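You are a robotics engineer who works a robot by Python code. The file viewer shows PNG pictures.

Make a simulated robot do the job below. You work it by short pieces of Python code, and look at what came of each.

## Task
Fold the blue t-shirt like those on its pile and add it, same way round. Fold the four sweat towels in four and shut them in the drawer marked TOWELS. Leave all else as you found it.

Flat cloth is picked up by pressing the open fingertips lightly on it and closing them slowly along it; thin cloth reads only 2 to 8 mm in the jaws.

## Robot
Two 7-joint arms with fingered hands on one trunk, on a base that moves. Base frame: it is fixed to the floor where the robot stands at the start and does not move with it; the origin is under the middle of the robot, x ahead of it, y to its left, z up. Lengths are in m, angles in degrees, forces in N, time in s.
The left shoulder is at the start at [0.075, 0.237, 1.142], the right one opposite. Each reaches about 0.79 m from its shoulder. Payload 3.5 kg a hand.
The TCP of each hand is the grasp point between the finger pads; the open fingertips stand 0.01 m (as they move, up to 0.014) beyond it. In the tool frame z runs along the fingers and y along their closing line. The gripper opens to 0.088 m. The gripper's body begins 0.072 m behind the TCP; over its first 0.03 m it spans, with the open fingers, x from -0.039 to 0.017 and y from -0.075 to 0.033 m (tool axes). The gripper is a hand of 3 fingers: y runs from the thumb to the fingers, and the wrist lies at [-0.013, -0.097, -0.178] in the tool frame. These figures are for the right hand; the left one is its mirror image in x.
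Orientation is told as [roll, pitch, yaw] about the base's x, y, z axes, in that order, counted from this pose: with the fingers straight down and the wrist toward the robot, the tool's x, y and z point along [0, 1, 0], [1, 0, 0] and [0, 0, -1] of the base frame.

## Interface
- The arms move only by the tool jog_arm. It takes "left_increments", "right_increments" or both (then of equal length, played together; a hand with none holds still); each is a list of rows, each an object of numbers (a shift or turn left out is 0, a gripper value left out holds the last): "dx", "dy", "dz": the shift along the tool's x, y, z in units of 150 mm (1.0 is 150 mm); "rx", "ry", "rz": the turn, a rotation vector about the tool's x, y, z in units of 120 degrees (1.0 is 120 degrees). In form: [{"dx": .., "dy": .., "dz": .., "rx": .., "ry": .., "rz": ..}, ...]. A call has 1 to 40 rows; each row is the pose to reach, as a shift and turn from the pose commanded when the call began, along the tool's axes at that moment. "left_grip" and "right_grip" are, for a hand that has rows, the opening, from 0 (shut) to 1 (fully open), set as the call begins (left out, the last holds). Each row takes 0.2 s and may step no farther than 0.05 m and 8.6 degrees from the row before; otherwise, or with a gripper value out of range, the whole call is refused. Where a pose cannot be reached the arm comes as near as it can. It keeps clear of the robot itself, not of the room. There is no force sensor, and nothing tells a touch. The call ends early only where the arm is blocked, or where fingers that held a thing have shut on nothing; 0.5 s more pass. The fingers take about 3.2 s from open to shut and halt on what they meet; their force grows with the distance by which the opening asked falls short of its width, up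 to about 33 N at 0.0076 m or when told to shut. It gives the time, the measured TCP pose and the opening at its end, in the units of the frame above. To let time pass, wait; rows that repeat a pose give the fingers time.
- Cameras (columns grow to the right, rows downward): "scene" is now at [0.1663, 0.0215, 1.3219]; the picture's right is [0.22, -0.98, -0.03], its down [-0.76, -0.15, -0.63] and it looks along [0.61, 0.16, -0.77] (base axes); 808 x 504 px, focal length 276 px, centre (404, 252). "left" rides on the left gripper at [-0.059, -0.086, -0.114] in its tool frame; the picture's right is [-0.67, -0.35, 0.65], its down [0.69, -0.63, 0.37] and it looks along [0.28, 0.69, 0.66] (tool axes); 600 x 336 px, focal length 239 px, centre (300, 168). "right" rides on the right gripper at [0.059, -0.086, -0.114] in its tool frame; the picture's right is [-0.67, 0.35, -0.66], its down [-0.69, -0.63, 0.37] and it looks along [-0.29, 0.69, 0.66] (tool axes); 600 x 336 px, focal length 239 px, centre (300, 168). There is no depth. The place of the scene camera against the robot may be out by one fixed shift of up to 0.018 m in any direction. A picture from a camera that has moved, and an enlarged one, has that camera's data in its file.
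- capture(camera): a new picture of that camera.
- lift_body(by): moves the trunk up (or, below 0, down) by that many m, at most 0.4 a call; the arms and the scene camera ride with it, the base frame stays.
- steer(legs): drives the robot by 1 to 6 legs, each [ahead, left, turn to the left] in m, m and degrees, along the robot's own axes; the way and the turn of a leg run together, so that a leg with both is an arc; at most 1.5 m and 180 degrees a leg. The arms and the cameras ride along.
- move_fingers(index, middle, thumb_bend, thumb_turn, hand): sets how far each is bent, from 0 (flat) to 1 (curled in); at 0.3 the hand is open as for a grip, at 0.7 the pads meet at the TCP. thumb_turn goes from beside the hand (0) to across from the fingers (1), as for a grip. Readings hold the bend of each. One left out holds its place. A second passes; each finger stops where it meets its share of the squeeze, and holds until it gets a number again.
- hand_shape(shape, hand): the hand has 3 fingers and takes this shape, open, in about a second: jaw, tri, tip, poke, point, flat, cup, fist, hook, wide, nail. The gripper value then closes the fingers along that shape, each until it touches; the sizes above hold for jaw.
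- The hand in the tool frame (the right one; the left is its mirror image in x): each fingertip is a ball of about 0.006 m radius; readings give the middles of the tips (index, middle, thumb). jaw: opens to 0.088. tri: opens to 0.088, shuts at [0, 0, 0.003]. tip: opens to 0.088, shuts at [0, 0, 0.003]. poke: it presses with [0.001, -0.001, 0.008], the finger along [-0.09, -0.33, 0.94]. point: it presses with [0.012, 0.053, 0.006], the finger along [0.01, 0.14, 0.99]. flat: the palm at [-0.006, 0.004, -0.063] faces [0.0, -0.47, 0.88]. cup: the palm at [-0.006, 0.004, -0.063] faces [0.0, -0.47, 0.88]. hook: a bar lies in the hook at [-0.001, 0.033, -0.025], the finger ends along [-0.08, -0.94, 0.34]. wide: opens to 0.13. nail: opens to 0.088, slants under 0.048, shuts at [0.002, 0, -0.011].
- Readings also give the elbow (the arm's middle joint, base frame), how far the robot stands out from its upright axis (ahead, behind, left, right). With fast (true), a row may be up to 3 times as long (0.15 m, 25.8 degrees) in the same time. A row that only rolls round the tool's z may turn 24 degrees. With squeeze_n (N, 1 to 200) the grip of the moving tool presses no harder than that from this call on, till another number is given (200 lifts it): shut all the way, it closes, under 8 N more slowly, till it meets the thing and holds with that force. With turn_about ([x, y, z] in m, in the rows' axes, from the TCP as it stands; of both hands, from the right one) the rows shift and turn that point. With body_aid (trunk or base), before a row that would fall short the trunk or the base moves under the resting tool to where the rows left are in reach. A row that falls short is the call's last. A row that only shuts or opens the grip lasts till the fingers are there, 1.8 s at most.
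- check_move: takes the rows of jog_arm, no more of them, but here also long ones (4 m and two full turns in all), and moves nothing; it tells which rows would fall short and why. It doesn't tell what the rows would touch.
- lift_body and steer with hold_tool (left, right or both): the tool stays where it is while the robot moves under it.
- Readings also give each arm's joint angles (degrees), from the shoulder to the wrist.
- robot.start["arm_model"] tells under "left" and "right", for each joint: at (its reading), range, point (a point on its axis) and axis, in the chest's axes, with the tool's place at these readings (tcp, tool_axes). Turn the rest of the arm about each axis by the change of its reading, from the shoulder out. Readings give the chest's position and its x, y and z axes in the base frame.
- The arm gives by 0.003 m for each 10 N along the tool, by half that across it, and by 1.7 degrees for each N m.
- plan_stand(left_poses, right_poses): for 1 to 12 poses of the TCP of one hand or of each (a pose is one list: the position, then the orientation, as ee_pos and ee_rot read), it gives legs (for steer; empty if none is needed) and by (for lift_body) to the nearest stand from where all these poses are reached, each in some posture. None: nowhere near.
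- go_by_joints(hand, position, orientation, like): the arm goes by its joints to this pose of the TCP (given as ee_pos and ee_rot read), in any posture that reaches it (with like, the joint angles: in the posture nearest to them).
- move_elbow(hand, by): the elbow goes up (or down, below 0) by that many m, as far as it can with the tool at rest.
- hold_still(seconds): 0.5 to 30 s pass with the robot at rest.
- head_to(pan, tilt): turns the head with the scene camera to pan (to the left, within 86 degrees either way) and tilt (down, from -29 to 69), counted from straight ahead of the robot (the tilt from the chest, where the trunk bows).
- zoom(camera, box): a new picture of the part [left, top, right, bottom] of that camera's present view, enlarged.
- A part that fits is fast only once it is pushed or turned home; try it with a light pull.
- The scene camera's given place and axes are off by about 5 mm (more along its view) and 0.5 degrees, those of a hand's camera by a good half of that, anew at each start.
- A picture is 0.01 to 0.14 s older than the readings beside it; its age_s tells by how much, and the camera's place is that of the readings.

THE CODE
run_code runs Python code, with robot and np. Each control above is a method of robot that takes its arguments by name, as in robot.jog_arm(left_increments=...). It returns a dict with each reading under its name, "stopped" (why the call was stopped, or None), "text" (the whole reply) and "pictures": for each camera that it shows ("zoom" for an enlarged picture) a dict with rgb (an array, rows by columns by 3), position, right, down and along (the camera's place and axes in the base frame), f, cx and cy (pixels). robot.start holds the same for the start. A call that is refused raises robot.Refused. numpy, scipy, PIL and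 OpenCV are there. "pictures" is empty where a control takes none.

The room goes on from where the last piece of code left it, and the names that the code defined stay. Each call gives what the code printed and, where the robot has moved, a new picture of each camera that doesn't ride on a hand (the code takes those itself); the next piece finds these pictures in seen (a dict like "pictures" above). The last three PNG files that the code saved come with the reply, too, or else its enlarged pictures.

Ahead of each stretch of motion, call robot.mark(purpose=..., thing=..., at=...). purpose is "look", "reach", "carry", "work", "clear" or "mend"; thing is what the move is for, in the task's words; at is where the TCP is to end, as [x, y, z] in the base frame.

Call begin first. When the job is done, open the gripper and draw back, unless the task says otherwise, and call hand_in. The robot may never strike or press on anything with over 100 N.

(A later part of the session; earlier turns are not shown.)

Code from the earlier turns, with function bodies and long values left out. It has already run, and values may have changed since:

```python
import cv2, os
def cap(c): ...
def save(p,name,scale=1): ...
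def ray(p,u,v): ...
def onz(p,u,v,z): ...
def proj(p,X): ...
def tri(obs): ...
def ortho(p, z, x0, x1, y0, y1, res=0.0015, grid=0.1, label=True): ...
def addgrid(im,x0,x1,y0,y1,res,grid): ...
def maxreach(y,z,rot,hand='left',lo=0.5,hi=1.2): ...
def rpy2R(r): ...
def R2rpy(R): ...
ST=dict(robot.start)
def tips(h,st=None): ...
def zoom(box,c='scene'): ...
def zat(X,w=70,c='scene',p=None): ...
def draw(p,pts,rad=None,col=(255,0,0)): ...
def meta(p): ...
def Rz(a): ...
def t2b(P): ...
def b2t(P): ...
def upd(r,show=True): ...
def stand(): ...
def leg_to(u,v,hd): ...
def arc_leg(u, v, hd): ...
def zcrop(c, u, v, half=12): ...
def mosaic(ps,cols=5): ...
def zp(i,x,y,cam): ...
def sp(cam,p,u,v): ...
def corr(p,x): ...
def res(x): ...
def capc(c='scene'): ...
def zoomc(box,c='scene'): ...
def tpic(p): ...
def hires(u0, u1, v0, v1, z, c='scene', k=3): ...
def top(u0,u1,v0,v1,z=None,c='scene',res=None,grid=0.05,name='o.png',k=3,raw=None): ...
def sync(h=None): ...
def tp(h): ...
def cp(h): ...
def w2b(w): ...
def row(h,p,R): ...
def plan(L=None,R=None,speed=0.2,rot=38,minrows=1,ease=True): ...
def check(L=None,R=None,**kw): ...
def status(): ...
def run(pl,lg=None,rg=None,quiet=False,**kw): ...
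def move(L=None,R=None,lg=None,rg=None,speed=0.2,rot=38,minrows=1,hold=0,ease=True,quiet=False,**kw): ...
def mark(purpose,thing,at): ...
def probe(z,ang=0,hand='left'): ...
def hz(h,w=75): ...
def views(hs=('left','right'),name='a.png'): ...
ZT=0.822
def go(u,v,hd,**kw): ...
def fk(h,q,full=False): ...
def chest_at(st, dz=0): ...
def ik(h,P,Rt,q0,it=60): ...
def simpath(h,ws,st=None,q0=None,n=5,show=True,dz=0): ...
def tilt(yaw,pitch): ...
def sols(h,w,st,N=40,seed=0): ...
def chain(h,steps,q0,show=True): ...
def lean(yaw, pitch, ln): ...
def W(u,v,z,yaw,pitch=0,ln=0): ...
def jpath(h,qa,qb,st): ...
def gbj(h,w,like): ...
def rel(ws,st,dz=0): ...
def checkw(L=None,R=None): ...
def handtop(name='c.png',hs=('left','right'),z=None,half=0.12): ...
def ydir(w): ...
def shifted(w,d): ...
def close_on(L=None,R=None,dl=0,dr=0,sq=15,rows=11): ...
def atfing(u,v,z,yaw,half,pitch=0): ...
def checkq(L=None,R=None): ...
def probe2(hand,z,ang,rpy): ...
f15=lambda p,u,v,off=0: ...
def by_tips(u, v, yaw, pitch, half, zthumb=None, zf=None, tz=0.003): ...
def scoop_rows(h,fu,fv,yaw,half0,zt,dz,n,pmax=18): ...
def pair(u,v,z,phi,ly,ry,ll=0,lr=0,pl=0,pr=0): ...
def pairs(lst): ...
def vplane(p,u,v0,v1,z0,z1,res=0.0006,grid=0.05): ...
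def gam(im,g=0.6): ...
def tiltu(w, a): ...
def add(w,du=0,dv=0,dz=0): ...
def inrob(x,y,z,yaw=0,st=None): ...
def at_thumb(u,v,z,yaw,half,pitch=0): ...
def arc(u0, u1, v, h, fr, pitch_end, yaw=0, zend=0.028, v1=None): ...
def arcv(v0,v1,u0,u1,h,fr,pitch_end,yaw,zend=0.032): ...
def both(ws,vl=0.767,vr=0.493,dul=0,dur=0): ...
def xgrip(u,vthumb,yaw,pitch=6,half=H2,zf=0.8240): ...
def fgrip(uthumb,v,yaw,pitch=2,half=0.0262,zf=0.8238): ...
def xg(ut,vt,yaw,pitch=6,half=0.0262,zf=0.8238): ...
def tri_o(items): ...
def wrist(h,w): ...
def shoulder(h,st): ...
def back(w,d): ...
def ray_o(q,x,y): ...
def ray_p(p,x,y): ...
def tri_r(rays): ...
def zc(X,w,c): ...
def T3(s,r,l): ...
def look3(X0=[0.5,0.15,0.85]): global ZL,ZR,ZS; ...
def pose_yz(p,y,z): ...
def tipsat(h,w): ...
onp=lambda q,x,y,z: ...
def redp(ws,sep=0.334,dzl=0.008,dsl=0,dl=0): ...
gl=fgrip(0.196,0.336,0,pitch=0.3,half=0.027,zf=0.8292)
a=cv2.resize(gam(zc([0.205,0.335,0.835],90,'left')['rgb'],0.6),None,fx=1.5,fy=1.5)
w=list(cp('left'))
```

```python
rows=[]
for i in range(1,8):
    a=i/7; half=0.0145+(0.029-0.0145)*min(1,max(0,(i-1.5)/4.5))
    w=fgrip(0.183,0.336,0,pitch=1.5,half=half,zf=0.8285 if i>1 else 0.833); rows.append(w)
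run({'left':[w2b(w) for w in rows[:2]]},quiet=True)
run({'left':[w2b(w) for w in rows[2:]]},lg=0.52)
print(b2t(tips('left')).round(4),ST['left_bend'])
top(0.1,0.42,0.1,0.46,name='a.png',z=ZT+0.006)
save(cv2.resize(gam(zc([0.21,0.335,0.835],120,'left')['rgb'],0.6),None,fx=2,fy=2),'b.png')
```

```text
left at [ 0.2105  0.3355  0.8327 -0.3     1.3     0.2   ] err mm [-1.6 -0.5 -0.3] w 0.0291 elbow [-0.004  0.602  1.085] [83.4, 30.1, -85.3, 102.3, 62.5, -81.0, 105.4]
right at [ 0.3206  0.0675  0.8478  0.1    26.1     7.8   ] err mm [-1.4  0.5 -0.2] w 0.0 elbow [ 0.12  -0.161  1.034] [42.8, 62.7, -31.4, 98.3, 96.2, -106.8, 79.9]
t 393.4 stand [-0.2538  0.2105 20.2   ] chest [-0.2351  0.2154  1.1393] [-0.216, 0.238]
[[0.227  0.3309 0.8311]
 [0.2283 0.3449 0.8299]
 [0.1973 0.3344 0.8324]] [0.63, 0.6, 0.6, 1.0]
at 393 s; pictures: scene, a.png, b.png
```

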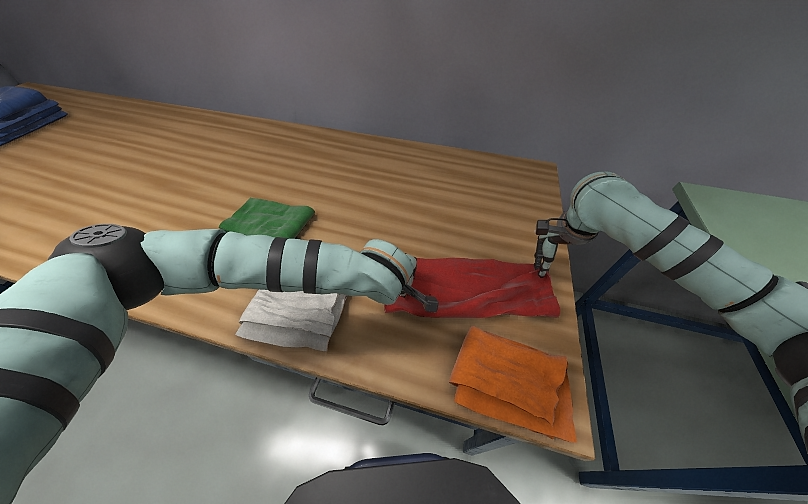

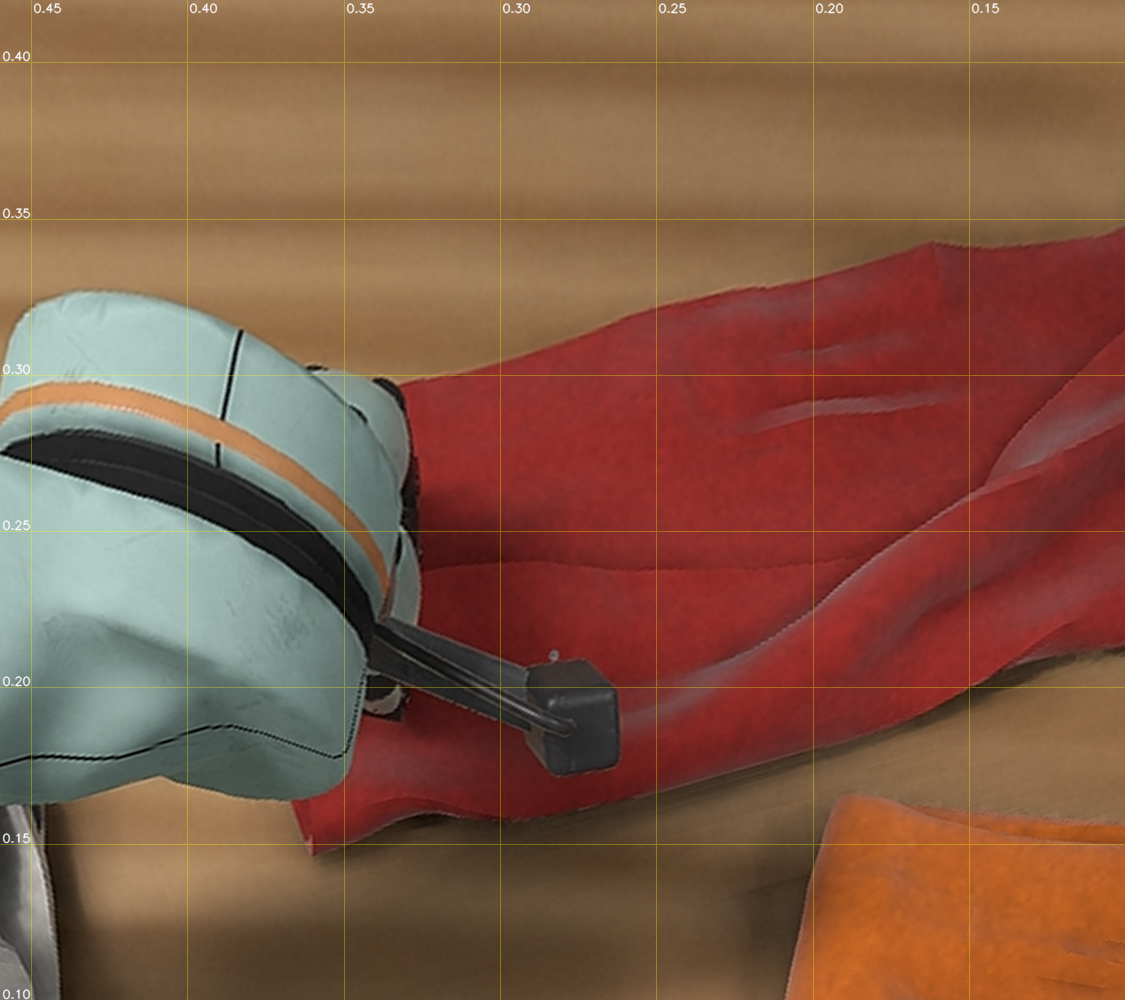

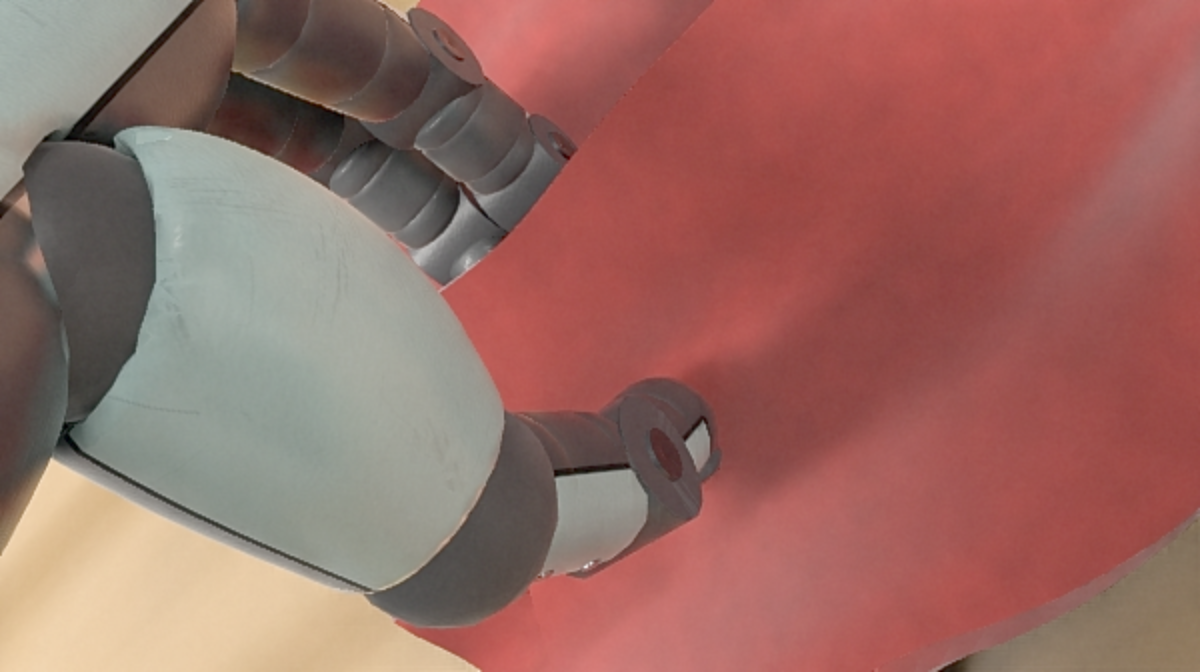

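```python
r=robot.capture(camera='left'); print(r['text'][:700]); print([k for k in r.keys()])
q=zc([0.21,0.335,0.835],120,'left'); im=cv2.resize(gam(q['rgb'],0.6),None,fx=2,fy=2)
for X in b2t(tips('left')):
    x,y=proj(q,X)*2; cv2.circle(im,(int(x),int(y)),4,(0,255,0),-1)
save(im,'a.png')
save(gam(cap('left')['rgb'],0.6),'b.png',2.2)
```

```text
taken
['stopped', 'text', 'taken', 'pictures']
at 393 s; pictures: a.png, b.png
```

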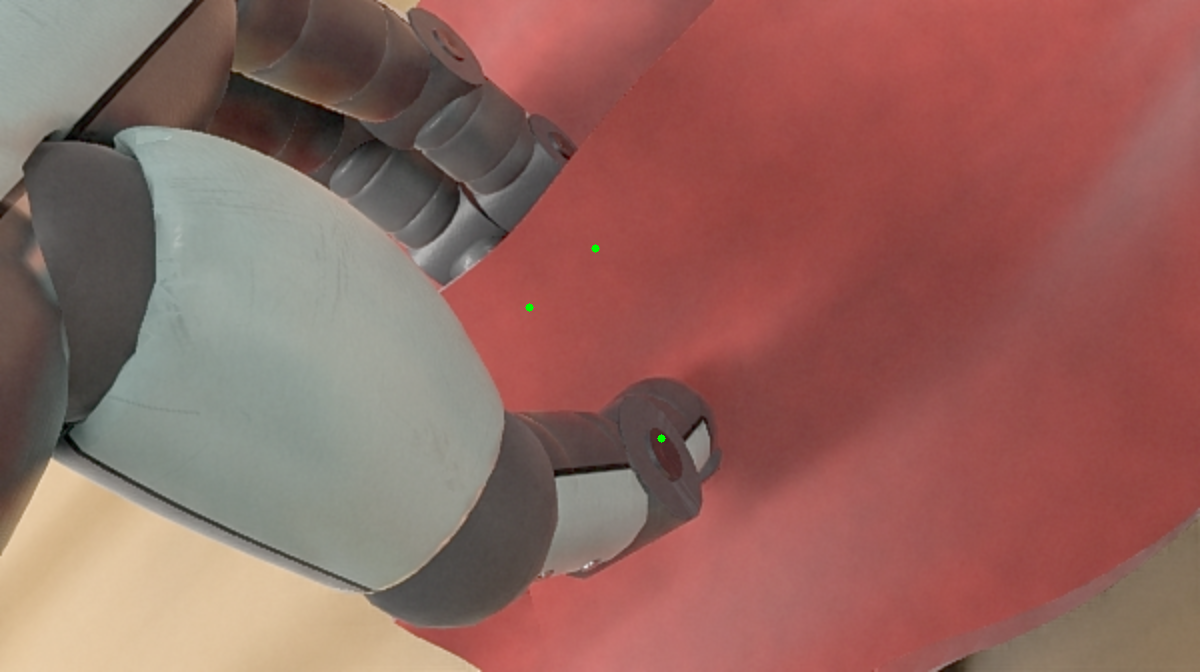

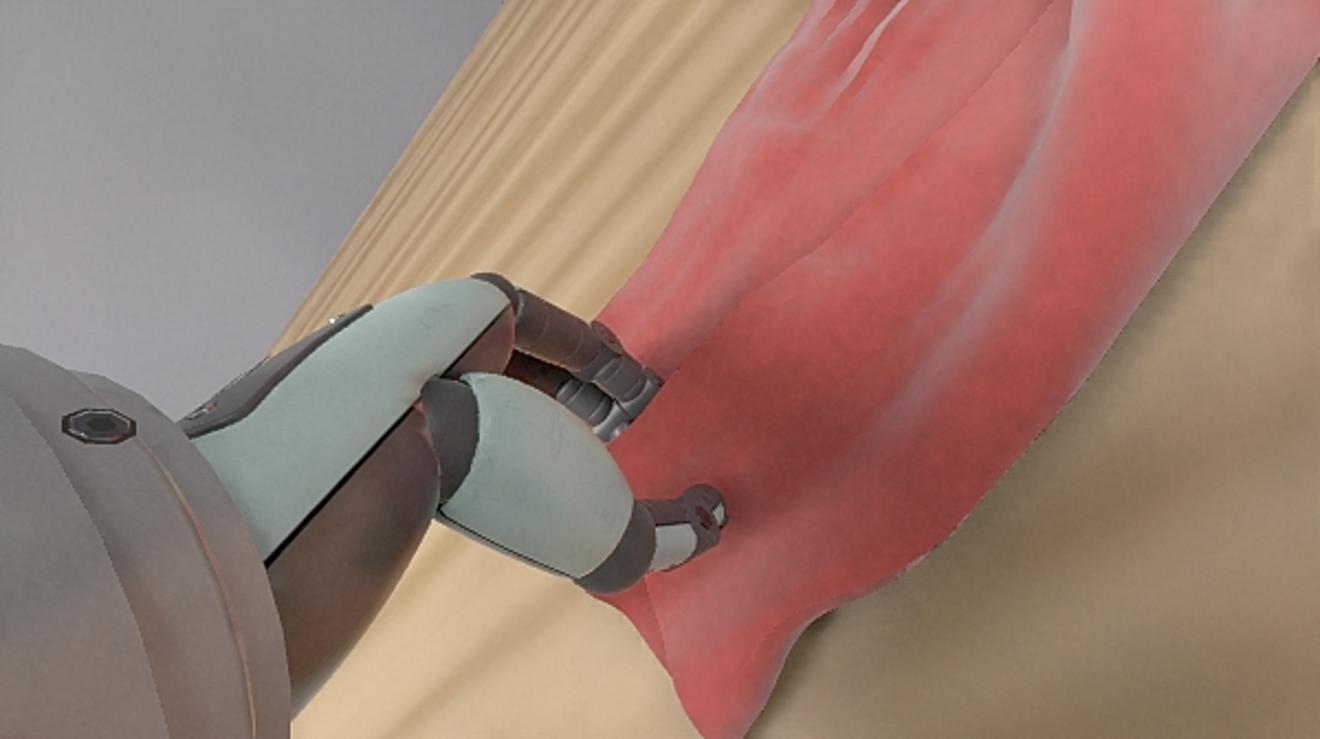

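```python
Lw=[by_tips(0.225,0.336,0,-9,0.016,zthumb=0.8305),by_tips(0.215,0.336,0,-18,0.016,zthumb=0.8305),by_tips(0.19,0.336,0,-18,0.016,zthumb=0.8305)]
if check(Lw,None,speed=0.03): move(Lw,None,lg=0.2,speed=0.03,rot=25)
print(b2t(tips('left')).round(4),ST['left_bend'])
top(0.08,0.42,0.1,0.46,name='a.png',z=ZT+0.006)
save(gam(cap('left')['rgb'],0.6),'b.png',2.2)
```

```text
9 rows: every row is in reach
left at [  0.1725   0.3353   0.8379  -0.1    -18.1      0.2   ] err mm [-1.1 -0.7 -0.4] w 0.0084 elbow [-0.033  0.623  1.04 ] [73.8, 33.0, -88.3, 119.1, 35.5, -95.7, 123.7]
right at [ 0.3206  0.0674  0.8478  0.1    26.1     7.8   ] err mm [-1.4  0.4 -0.2] w 0.0 elbow [ 0.12  -0.161  1.034] [42.8, 62.8, -31.4, 98.4, 96.3, -106.8, 79.9]
t 396.0 stand [-0.2538  0.2105 20.2   ] chest [-0.235   0.2154  1.139 ] [-0.216, 0.238]
[[0.183  0.3302 0.8374]
 [0.1813 0.3455 0.8371]
 [0.1631 0.3337 0.8332]] [0.65, 0.68, 0.65, 1.0]
at 396 s; pictures: scene, a.png, b.png
```

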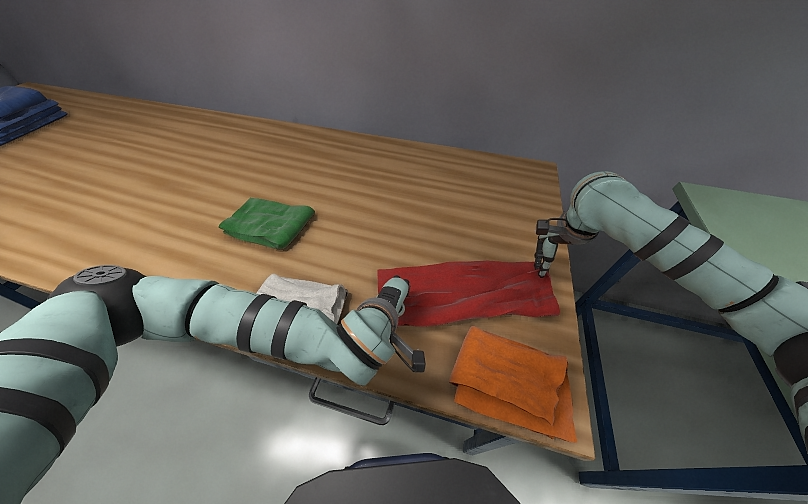

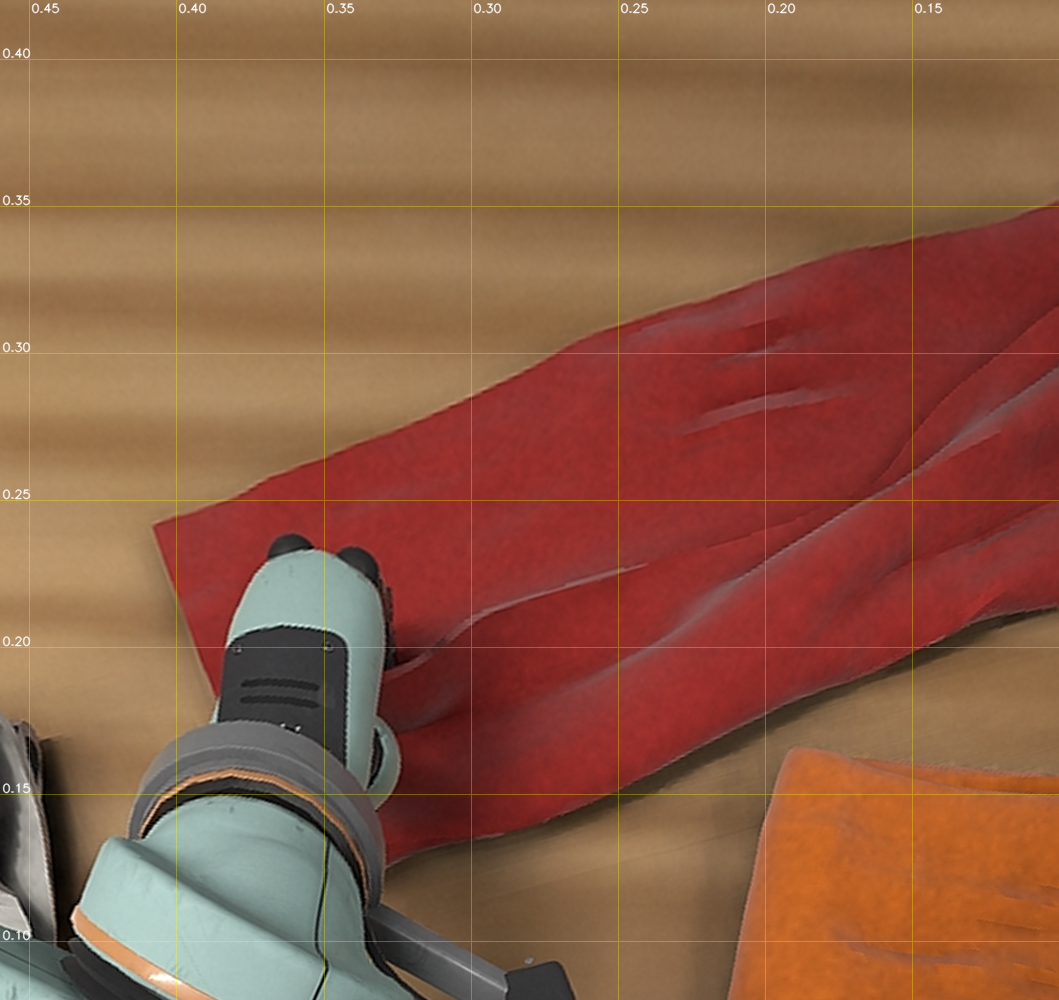

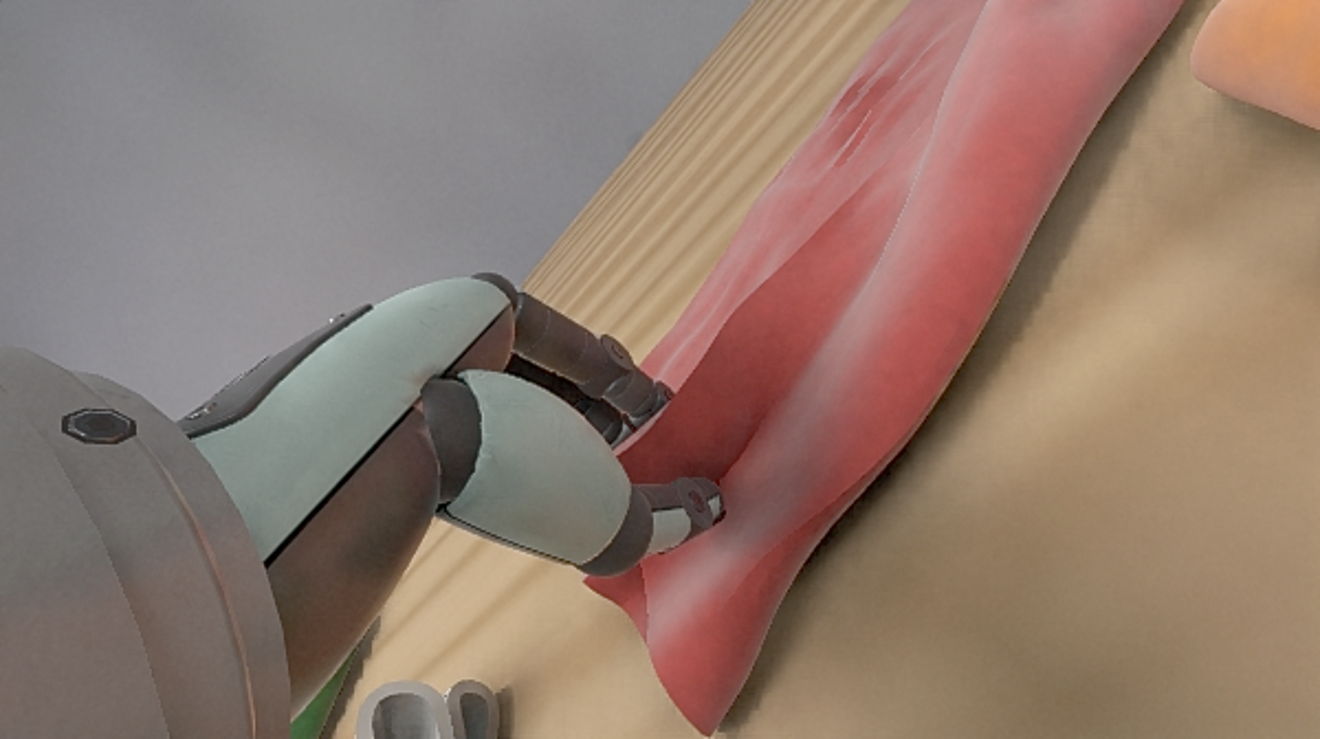

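```python
path=[(0.183,0.8395,-15,0.010),(0.182,0.843,-11,0.011),(0.180,0.847,-7,0.0135),(0.177,0.851,-3,0.016),(0.172,0.855,0,0.0185),(0.166,0.859,2,0.019),(0.160,0.862,3,0.019),(0.156,0.864,3,0.019)]
rows=[by_tips(u,0.336,0,p,h,zf=z) for u,z,p,h in path]
print(checkq(rows,None))
run({'left':[w2b(w) for w in rows]},lg=0.3)
print(b2t(tips('left')).round(4),ST['left_bend'])
top(0.08,0.42,0.1,0.46,name='a.png',z=ZT+0.006)
save(gam(cap('left')['rgb'],0.6),'b.png',2.2)
```

```text
every row is in reach
left at [0.1357 0.3357 0.8672 0.1    2.5    0.2   ] err mm [-1.5 -0.3 -1.5] w 0.0251 elbow [-0.016  0.626  1.094] [83.0, 35.5, -82.7, 121.3, 69.2, -96.8, 118.3]
right at [ 0.3206  0.0675  0.8478  0.1    26.1     7.8   ] err mm [-1.4  0.5 -0.2] w 0.0 elbow [ 0.12  -0.161  1.034] [42.7, 62.7, -31.4, 98.3, 96.1, -106.7, 79.8]
t 397.9 stand [-0.2538  0.2105 20.2   ] chest [-0.2352  0.2156  1.1396] [-0.216, 0.238]
[[0.1549 0.3311 0.8623]
 [0.1552 0.3459 0.8635]
 [0.1163 0.3355 0.8662]] [0.58, 0.58, 0.58, 1.0]
at 398 s; pictures: scene, a.png, b.png
```

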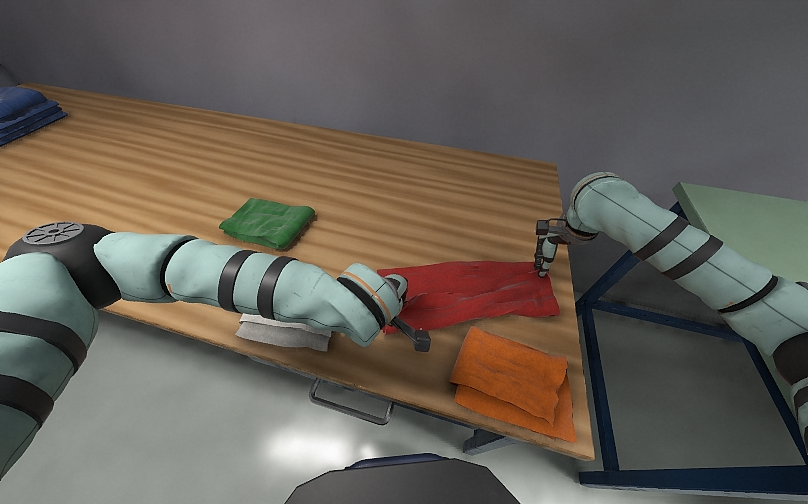

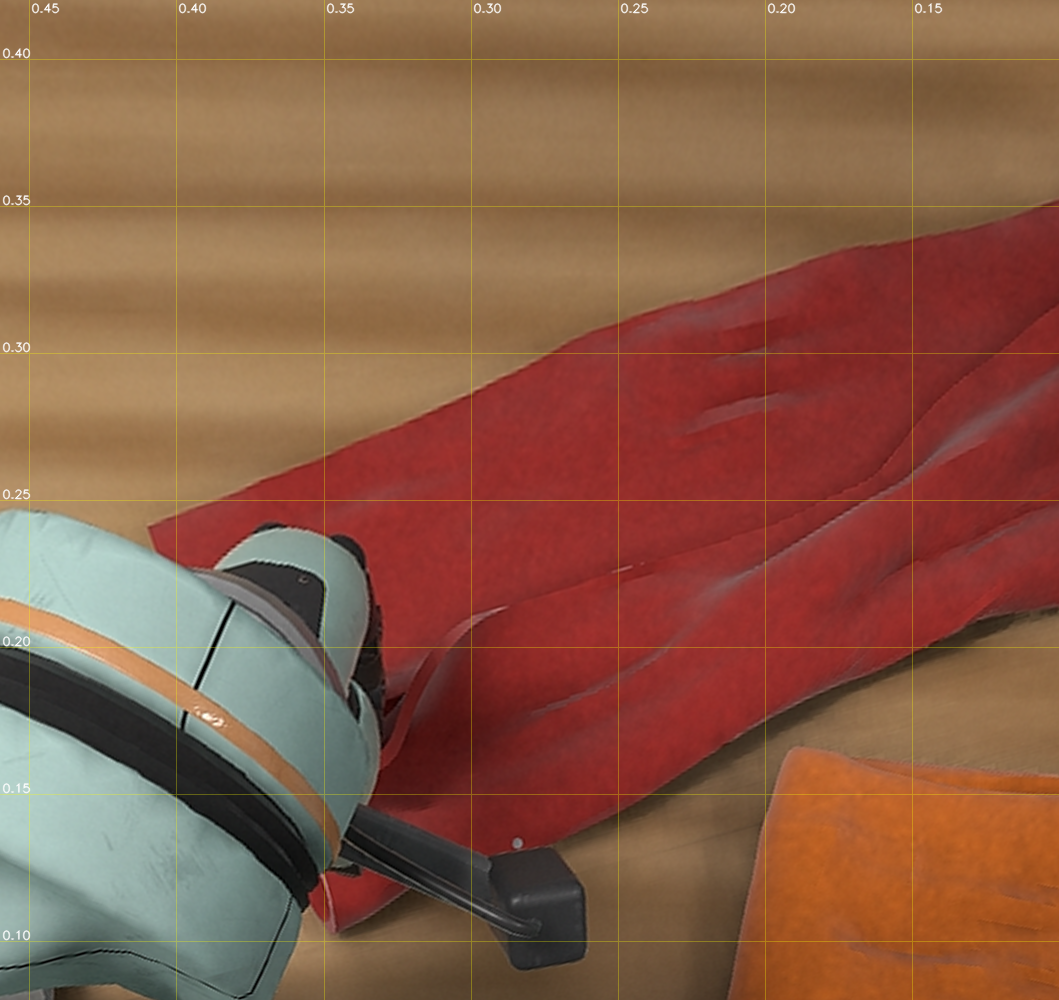

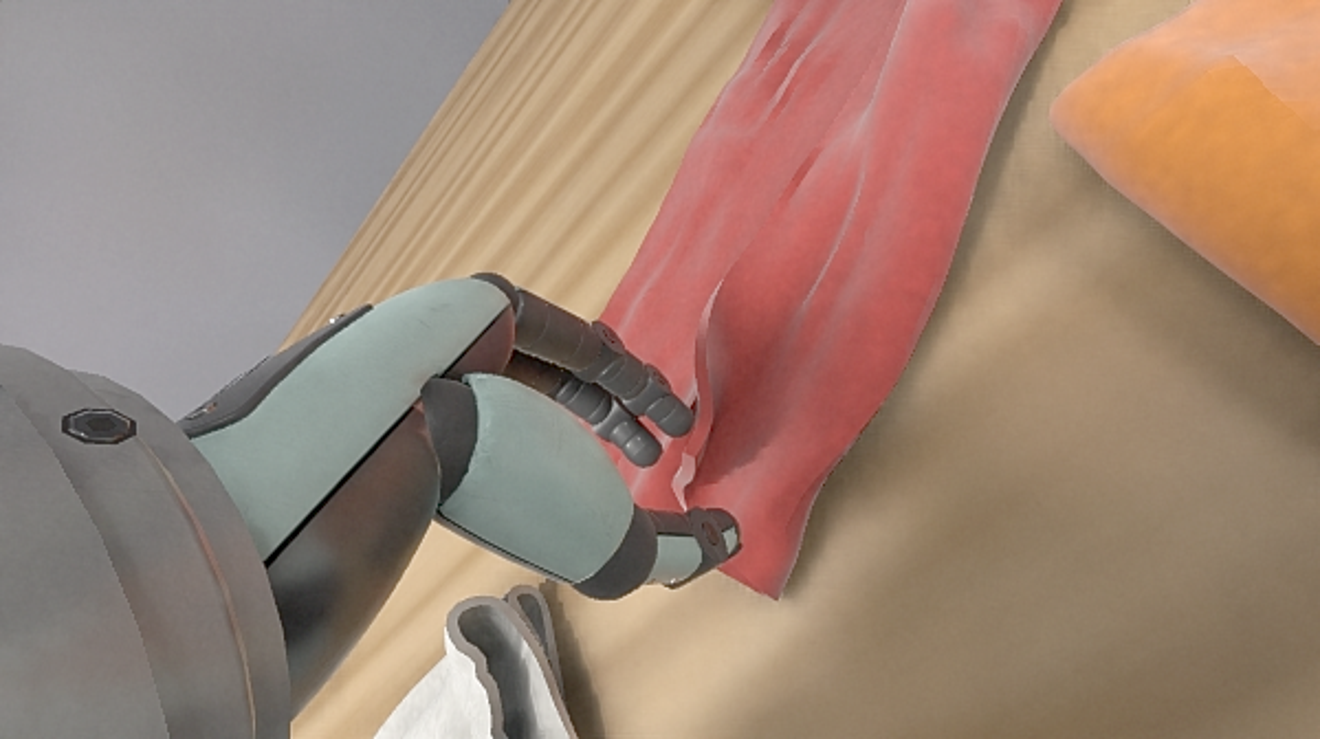

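```python
X0=[0.15,0.33,0.845]
ZL=zc(X0,75,'left'); ZS=zc([0.17,0.32,0.84],40,'scene')
im=cv2.resize(gam(ZL['rgb'],0.6),None,fx=2,fy=2)
save(im,'a.png'); save(cv2.resize(gam(ZS['rgb'],0.6),None,fx=1.6,fy=1.6),'b.png')
ZR=tpic(capc('right')); print(proj(ZR,np.array(X0)))
save(gam(ZR['rgb'],0.6),'c.png',2)
```

```text
[-2012.0602  -412.6797]
at 398 s; pictures: a.png, b.png, c.png
```

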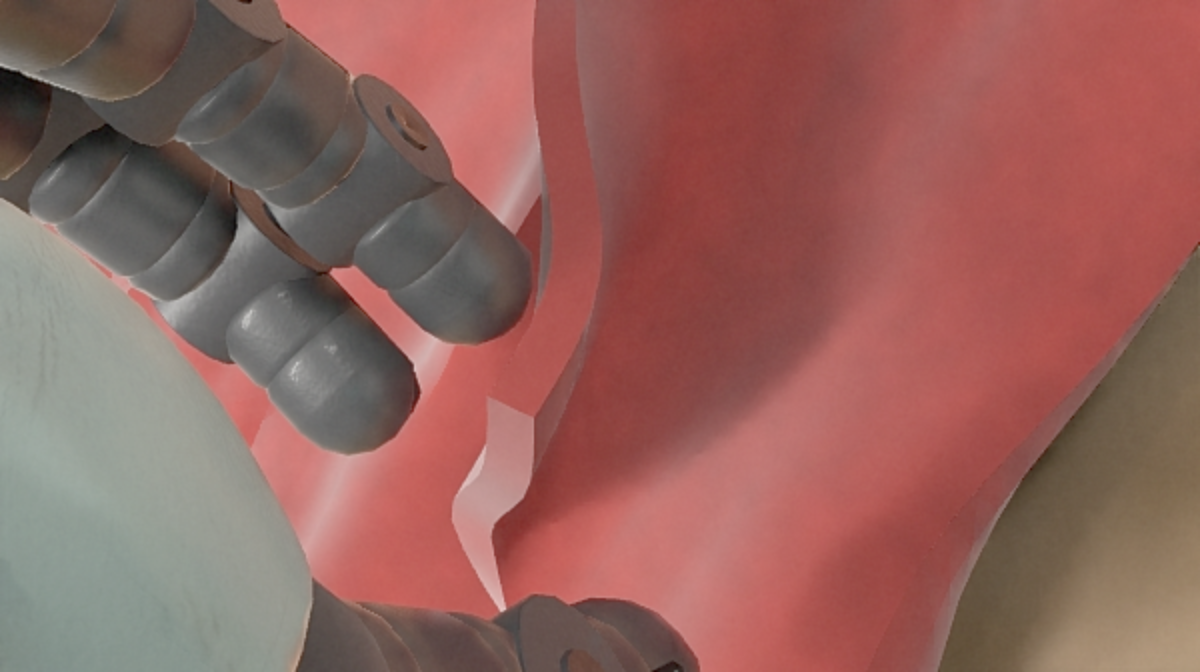

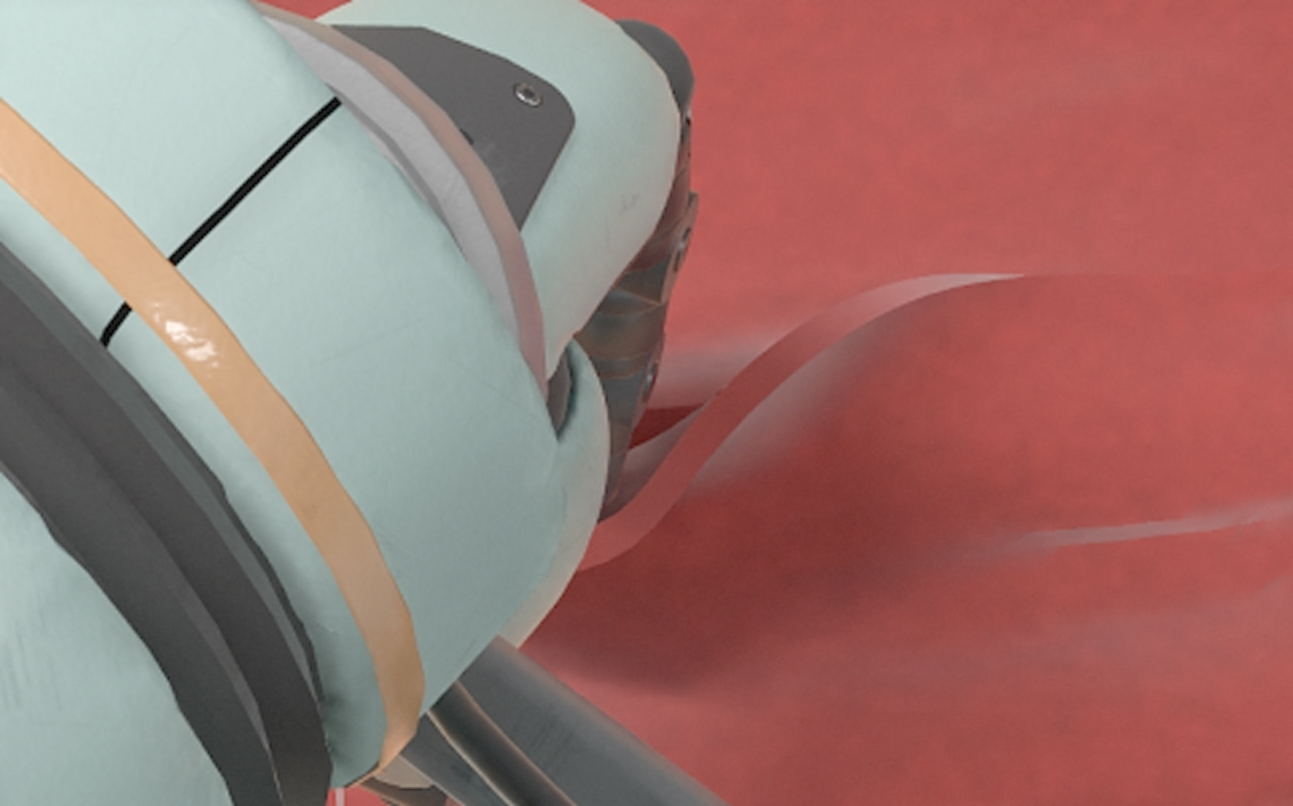

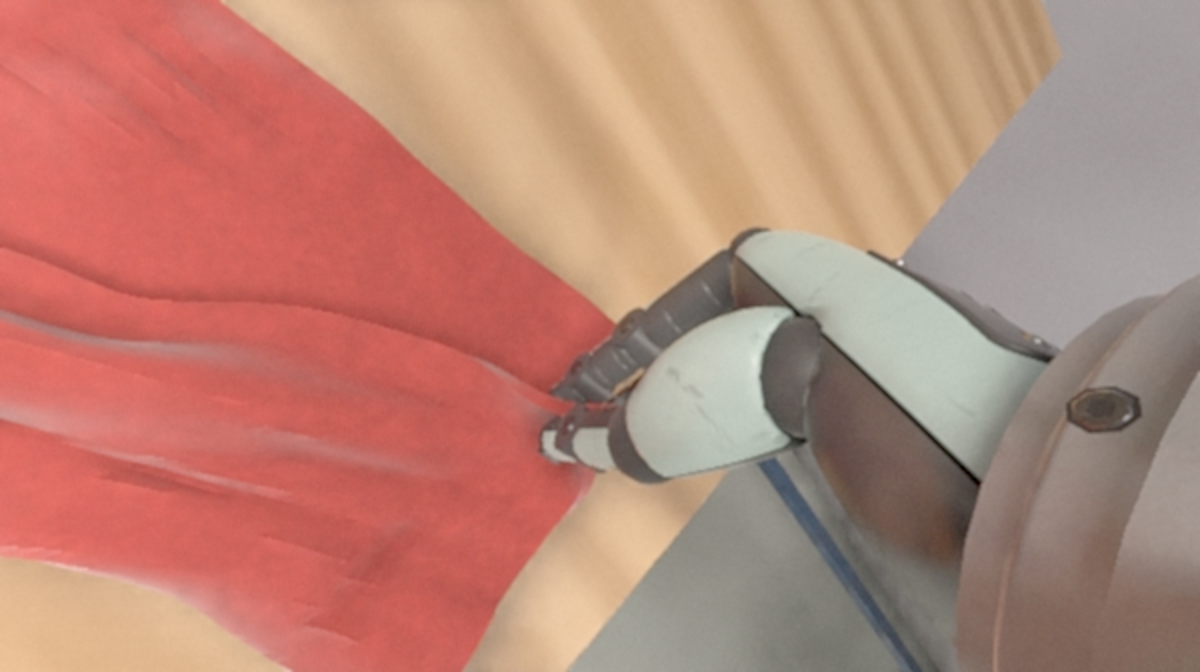

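```python
curve=np.array([(511,406),(540,352),(564,292),(572,230),(565,150),(555,60),(556,0)])/2
from scipy.interpolate import interp1d
cf=interp1d(np.arange(len(curve)),curve,axis=0)(np.linspace(0,len(curve)-1,200))
for x,y in ((585,555),(625,535),(665,490),(720,415),(800,345)):
    best=min((tri_r([ray_p(ZS,x/1.6,y/1.6),ray_p(ZL,*c)]) for c in cf),key=lambda t:sum(t[1])); print((x,y),best)
for z in (0.83,0.84,0.85,0.86): print(z,onp(ZL,511,406,z),onp(ZL,475,515,z),onp(ZL,503,608,z),'hump',onp(ZL,420,370,z),onp(ZL,520,195,z))
print('hump sc',[ (lambda o,d:(o+d*(z-o[2])/d[2]).round(4))(*ray_p(ZS,680/1.6,400/1.6)) for z in (0.83,0.84,0.85)])
print(b2t(tips('left')).round(4))
```

```text
(585, 555) (array([0.1411, 0.3256, 0.8671]), [0.0, 0.0])
(625, 535) (array([0.1463, 0.3224, 0.8639]), [0.0, 0.0])
(665, 490) (array([0.1557, 0.32  , 0.859 ]), [0.0, 0.0])
(720, 415) (array([0.1697, 0.317 , 0.8539]), [0.0, 0.0])
(800, 345) (array([0.1828, 0.3115, 0.8507]), [0.0013, 0.0013])
0.83 [0.1647 0.3475 0.83  ] [0.1578 0.3571 0.83  ] [0.1474 0.359  0.83  ] hump [0.1765 0.3551 0.83  ] [0.1844 0.3343 0.83  ]
0.84 [0.1578 0.3429 0.84  ] [0.1513 0.3519 0.84  ] [0.1416 0.3537 0.84  ] hump [0.1688 0.35   0.84  ] [0.1762 0.3305 0.84  ]
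0.85 [0.1509 0.3383 0.85  ] [0.1448 0.3467 0.85  ] [0.1358 0.3483 0.85  ] hump [0.1611 0.3449 0.85  ] [0.168  0.3268 0.85  ]
0.86 [0.1439 0.3337 0.86  ] [0.1383 0.3415 0.86  ] [0.13  0.343 0.86 ] hump [0.1534 0.3398 0.86  ] [0.1598 0.323  0.86  ]
hump sc [array([0.1833, 0.3251, 0.83  ]), array([0.1779, 0.3238, 0.84  ]), array([0.1725, 0.3226, 0.85  ])]
[[0.1549 0.3311 0.8623]
 [0.1552 0.3459 0.8635]
 [0.1163 0.3355 0.8662]]
at 398 s; pictures: none, as the robot has not moved
```

```python
g1=by_tips(0.166,0.335,20,-5,0.0195,zf=0.8505)
move([by_tips(0.163,0.336,12,-2,0.0195,zf=0.858),g1],None,speed=0.03,rot=25)
print(b2t(tips('left')).round(4))
X0=[0.15,0.33,0.85]
ZL=zc(X0,85,'left'); ZS=zc([0.16,0.32,0.84],40,'scene')
save(cv2.resize(gam(ZL['rgb'],0.6),None,fx=2,fy=2),'a.png'); save(cv2.resize(gam(ZS['rgb'],0.6),None,fx=1.6,fy=1.6),'b.png')
```

```text
left at [ 0.1466  0.3273  0.8512 -0.     -5.     20.1   ] err mm [-0.9 -1.  -1.3] w 0.0251 elbow [0.003 0.582 1.074] [82.8, 25.7, -86.9, 116.8, 71.6, -118.8, 150.7]
right at [ 0.3207  0.0672  0.8477  0.1    26.1     7.8   ] err mm [-1.3  0.2 -0.3] w 0.0 elbow [ 0.12  -0.161  1.034] [42.8, 62.7, -31.5, 98.3, 96.1, -106.8, 79.9]
t 399.4 stand [-0.2538  0.2105 20.2   ] chest [-0.2351  0.215   1.1396] [-0.216, 0.238]
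[[0.1667 0.3296 0.8489]
 [0.1618 0.3436 0.85  ]
 [0.1286 0.3206 0.8477]]
at 399 s; pictures: scene, a.png, b.png
```

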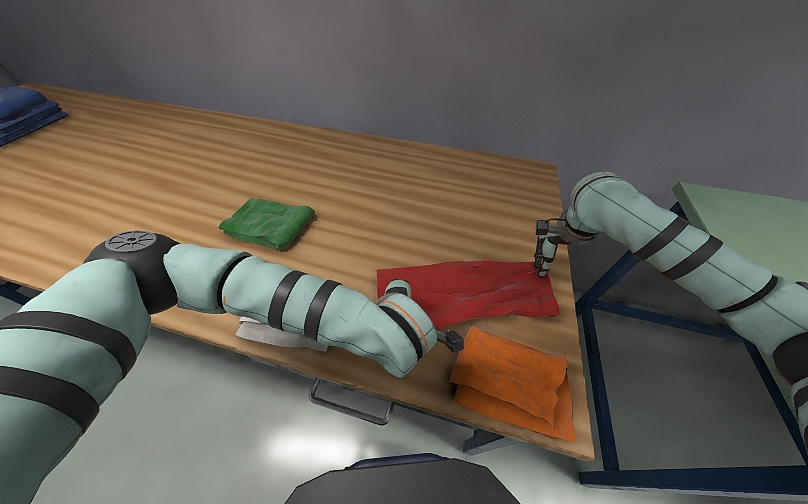

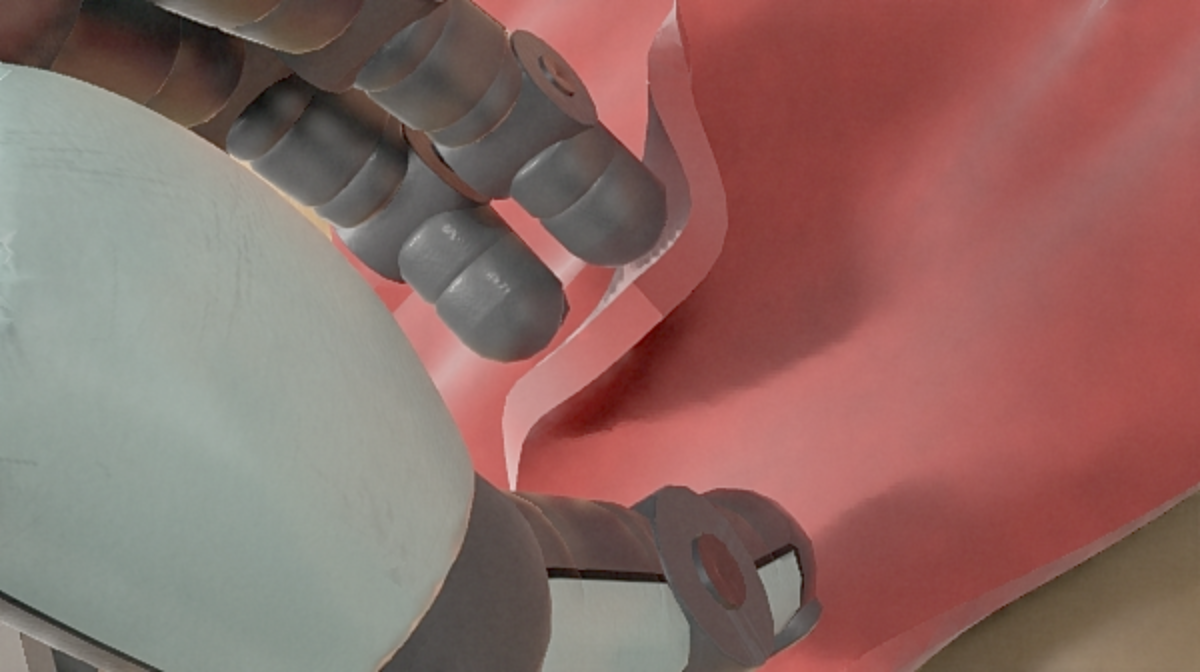

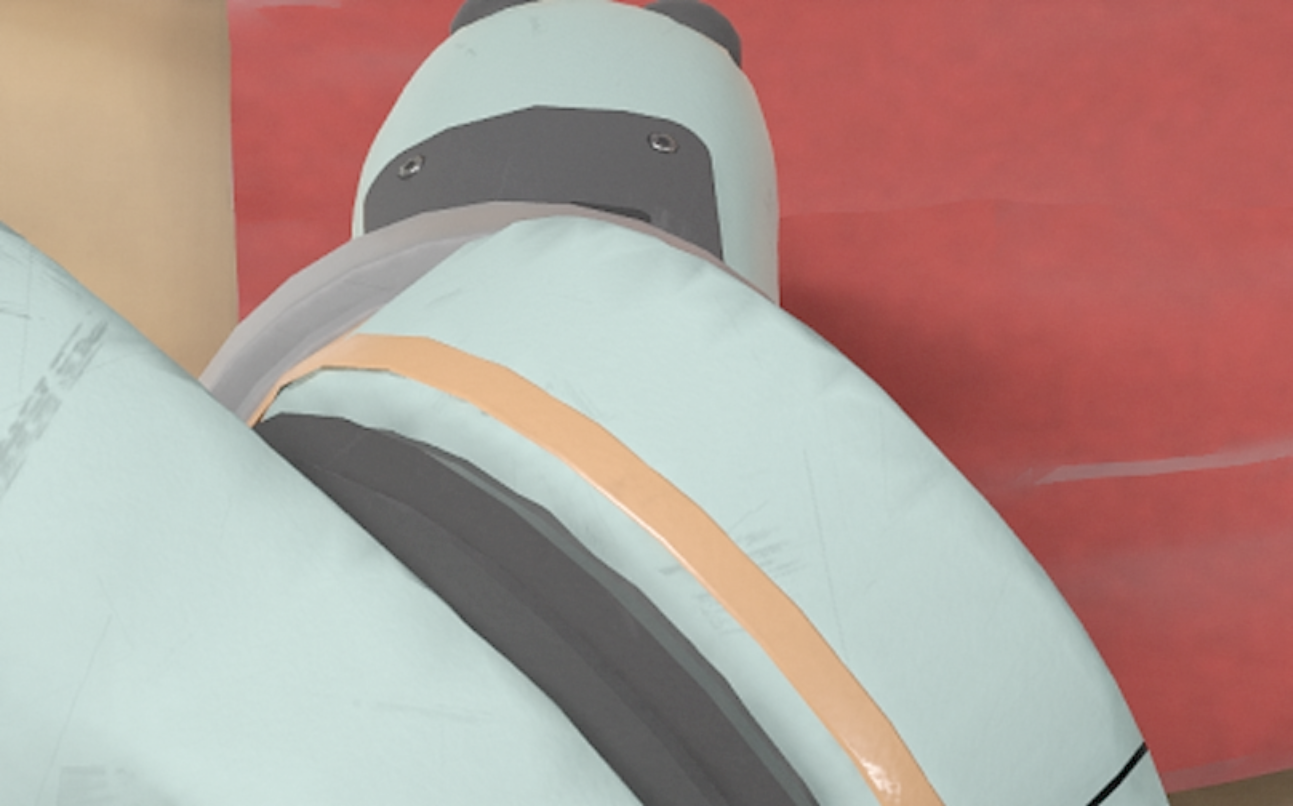

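```python
rows=[]
for i in range(1,8):
    a=i/7; half=0.0195+(0.007-0.0195)*min(1,max(0,(i-0.7)/5.0)); b=min(1,a*1.8)
    rows.append(by_tips(0.166+0.003*b,0.335-0.005*b,20+8*b,-5,half,zf=0.8505-0.001*b))
t=checkq(rows,None); print(t)
if 'every row' in t: run({'left':[w2b(w) for w in rows]},lg=0,squeeze_n=15)
print(b2t(tips('left')).round(4),ST['left_bend'])
ZL=zc([0.16,0.328,0.85],85,'left'); save(cv2.resize(gam(ZL['rgb'],0.6),None,fx=2,fy=2),'a.png')
```

```text
every row is in reach
left at [ 0.1615  0.3256  0.8516 -0.3    -5.2    27.9   ] err mm [-1.1 -0.9 -1. ] w 0.0 elbow [0.011 0.565 1.074] [83.7, 22.3, -86.0, 111.2, 77.1, -123.7, 157.9]
right at [ 0.3206  0.0674  0.8478  0.1    26.1     7.8   ] err mm [-1.4  0.4 -0.2] w 0.0 elbow [ 0.12  -0.161  1.034] [42.8, 62.7, -31.5, 98.3, 96.1, -106.8, 79.9]
t 401.3 stand [-0.2538  0.2105 20.2   ] chest [-0.2351  0.2151  1.1396] [-0.216, 0.238]
[[0.1657 0.3239 0.8494]
 [0.1559 0.3331 0.851 ]
 [0.1556 0.3232 0.848 ]] [0.7, 0.73, 0.7, 1.0]
at 401 s; pictures: scene, a.png
```

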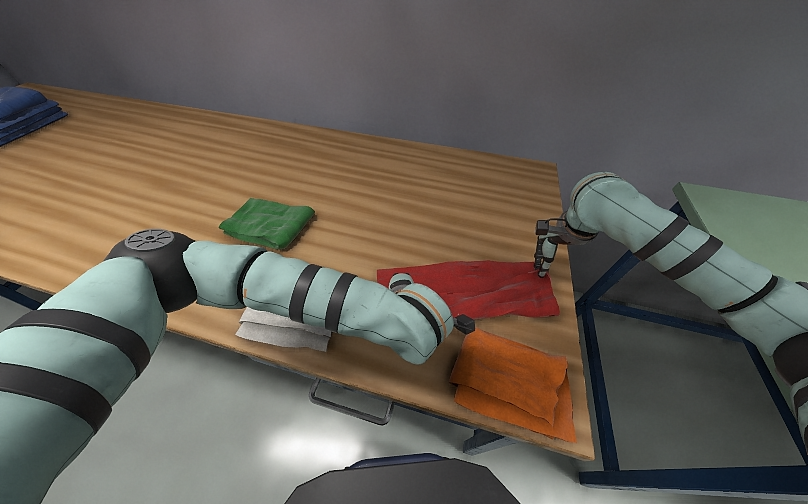

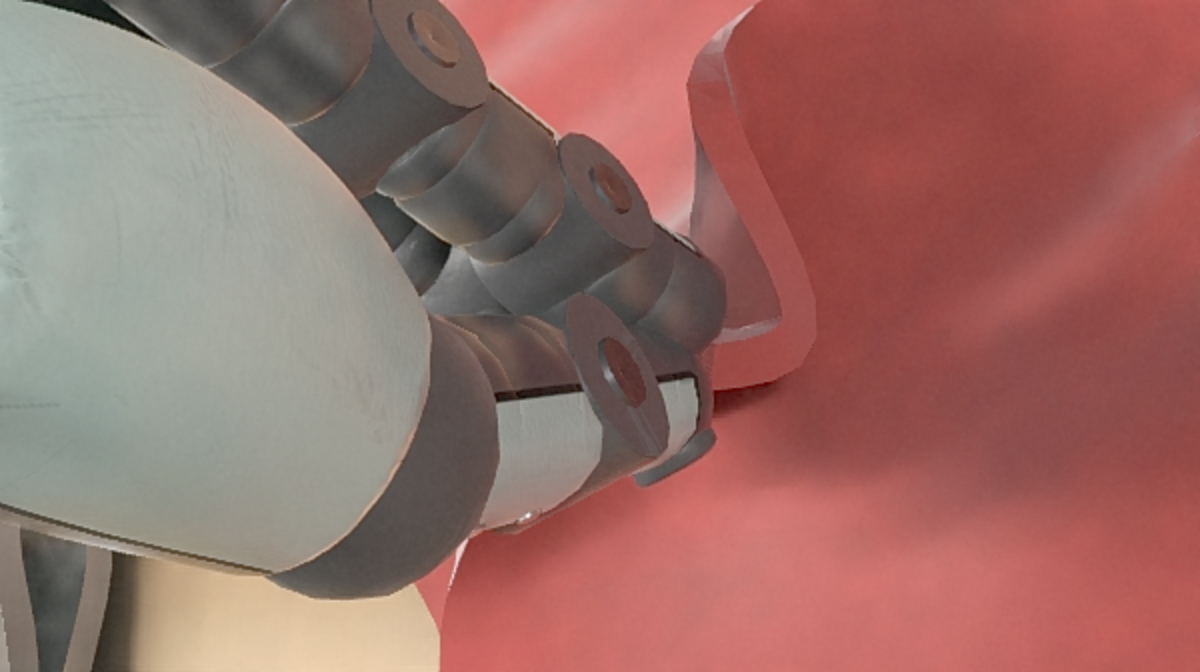

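```python
Lw=[W(0.163,0.335,0.875,22,-4),W(0.19,0.42,0.92,0,0)]
if check(Lw,None,speed=0.1): move(Lw,None,lg=0.45,speed=0.1)
top(0.06,0.40,0.0,0.46,name='a.png',z=ZT+0.006)
ZS=zc([0.17,0.33,0.835],50,'scene'); ZL=tpic(capc('left'))
save(cv2.resize(gam(ZS['rgb'],0.6),None,fx=1.6,fy=1.6),'b.png'); save(cv2.resize(gam(ZL['rgb'],0.6),None,fx=2,fy=2),'c.png')
```

```text
8 rows: every row is in reach
left at [ 0.1882  0.4198  0.9191  0.     -0.5     0.2   ] err mm [-1.8 -0.2 -0.9] w 0.0381 elbow [-0.059  0.679  1.115] [80.8, 48.8, -71.8, 117.9, 72.1, -87.2, 97.1]
right at [ 0.3205  0.0676  0.8479  0.     26.1     7.8   ] err mm [-1.5  0.6 -0.1] w 0.0 elbow [ 0.12  -0.161  1.034] [42.7, 62.7, -31.4, 98.3, 96.1, -106.7, 79.8]
t 403.5 stand [-0.2538  0.2105 20.2   ] chest [-0.2352  0.2158  1.1396] [-0.216, 0.238]
at 403 s; pictures: scene, a.png, b.png, c.png
```

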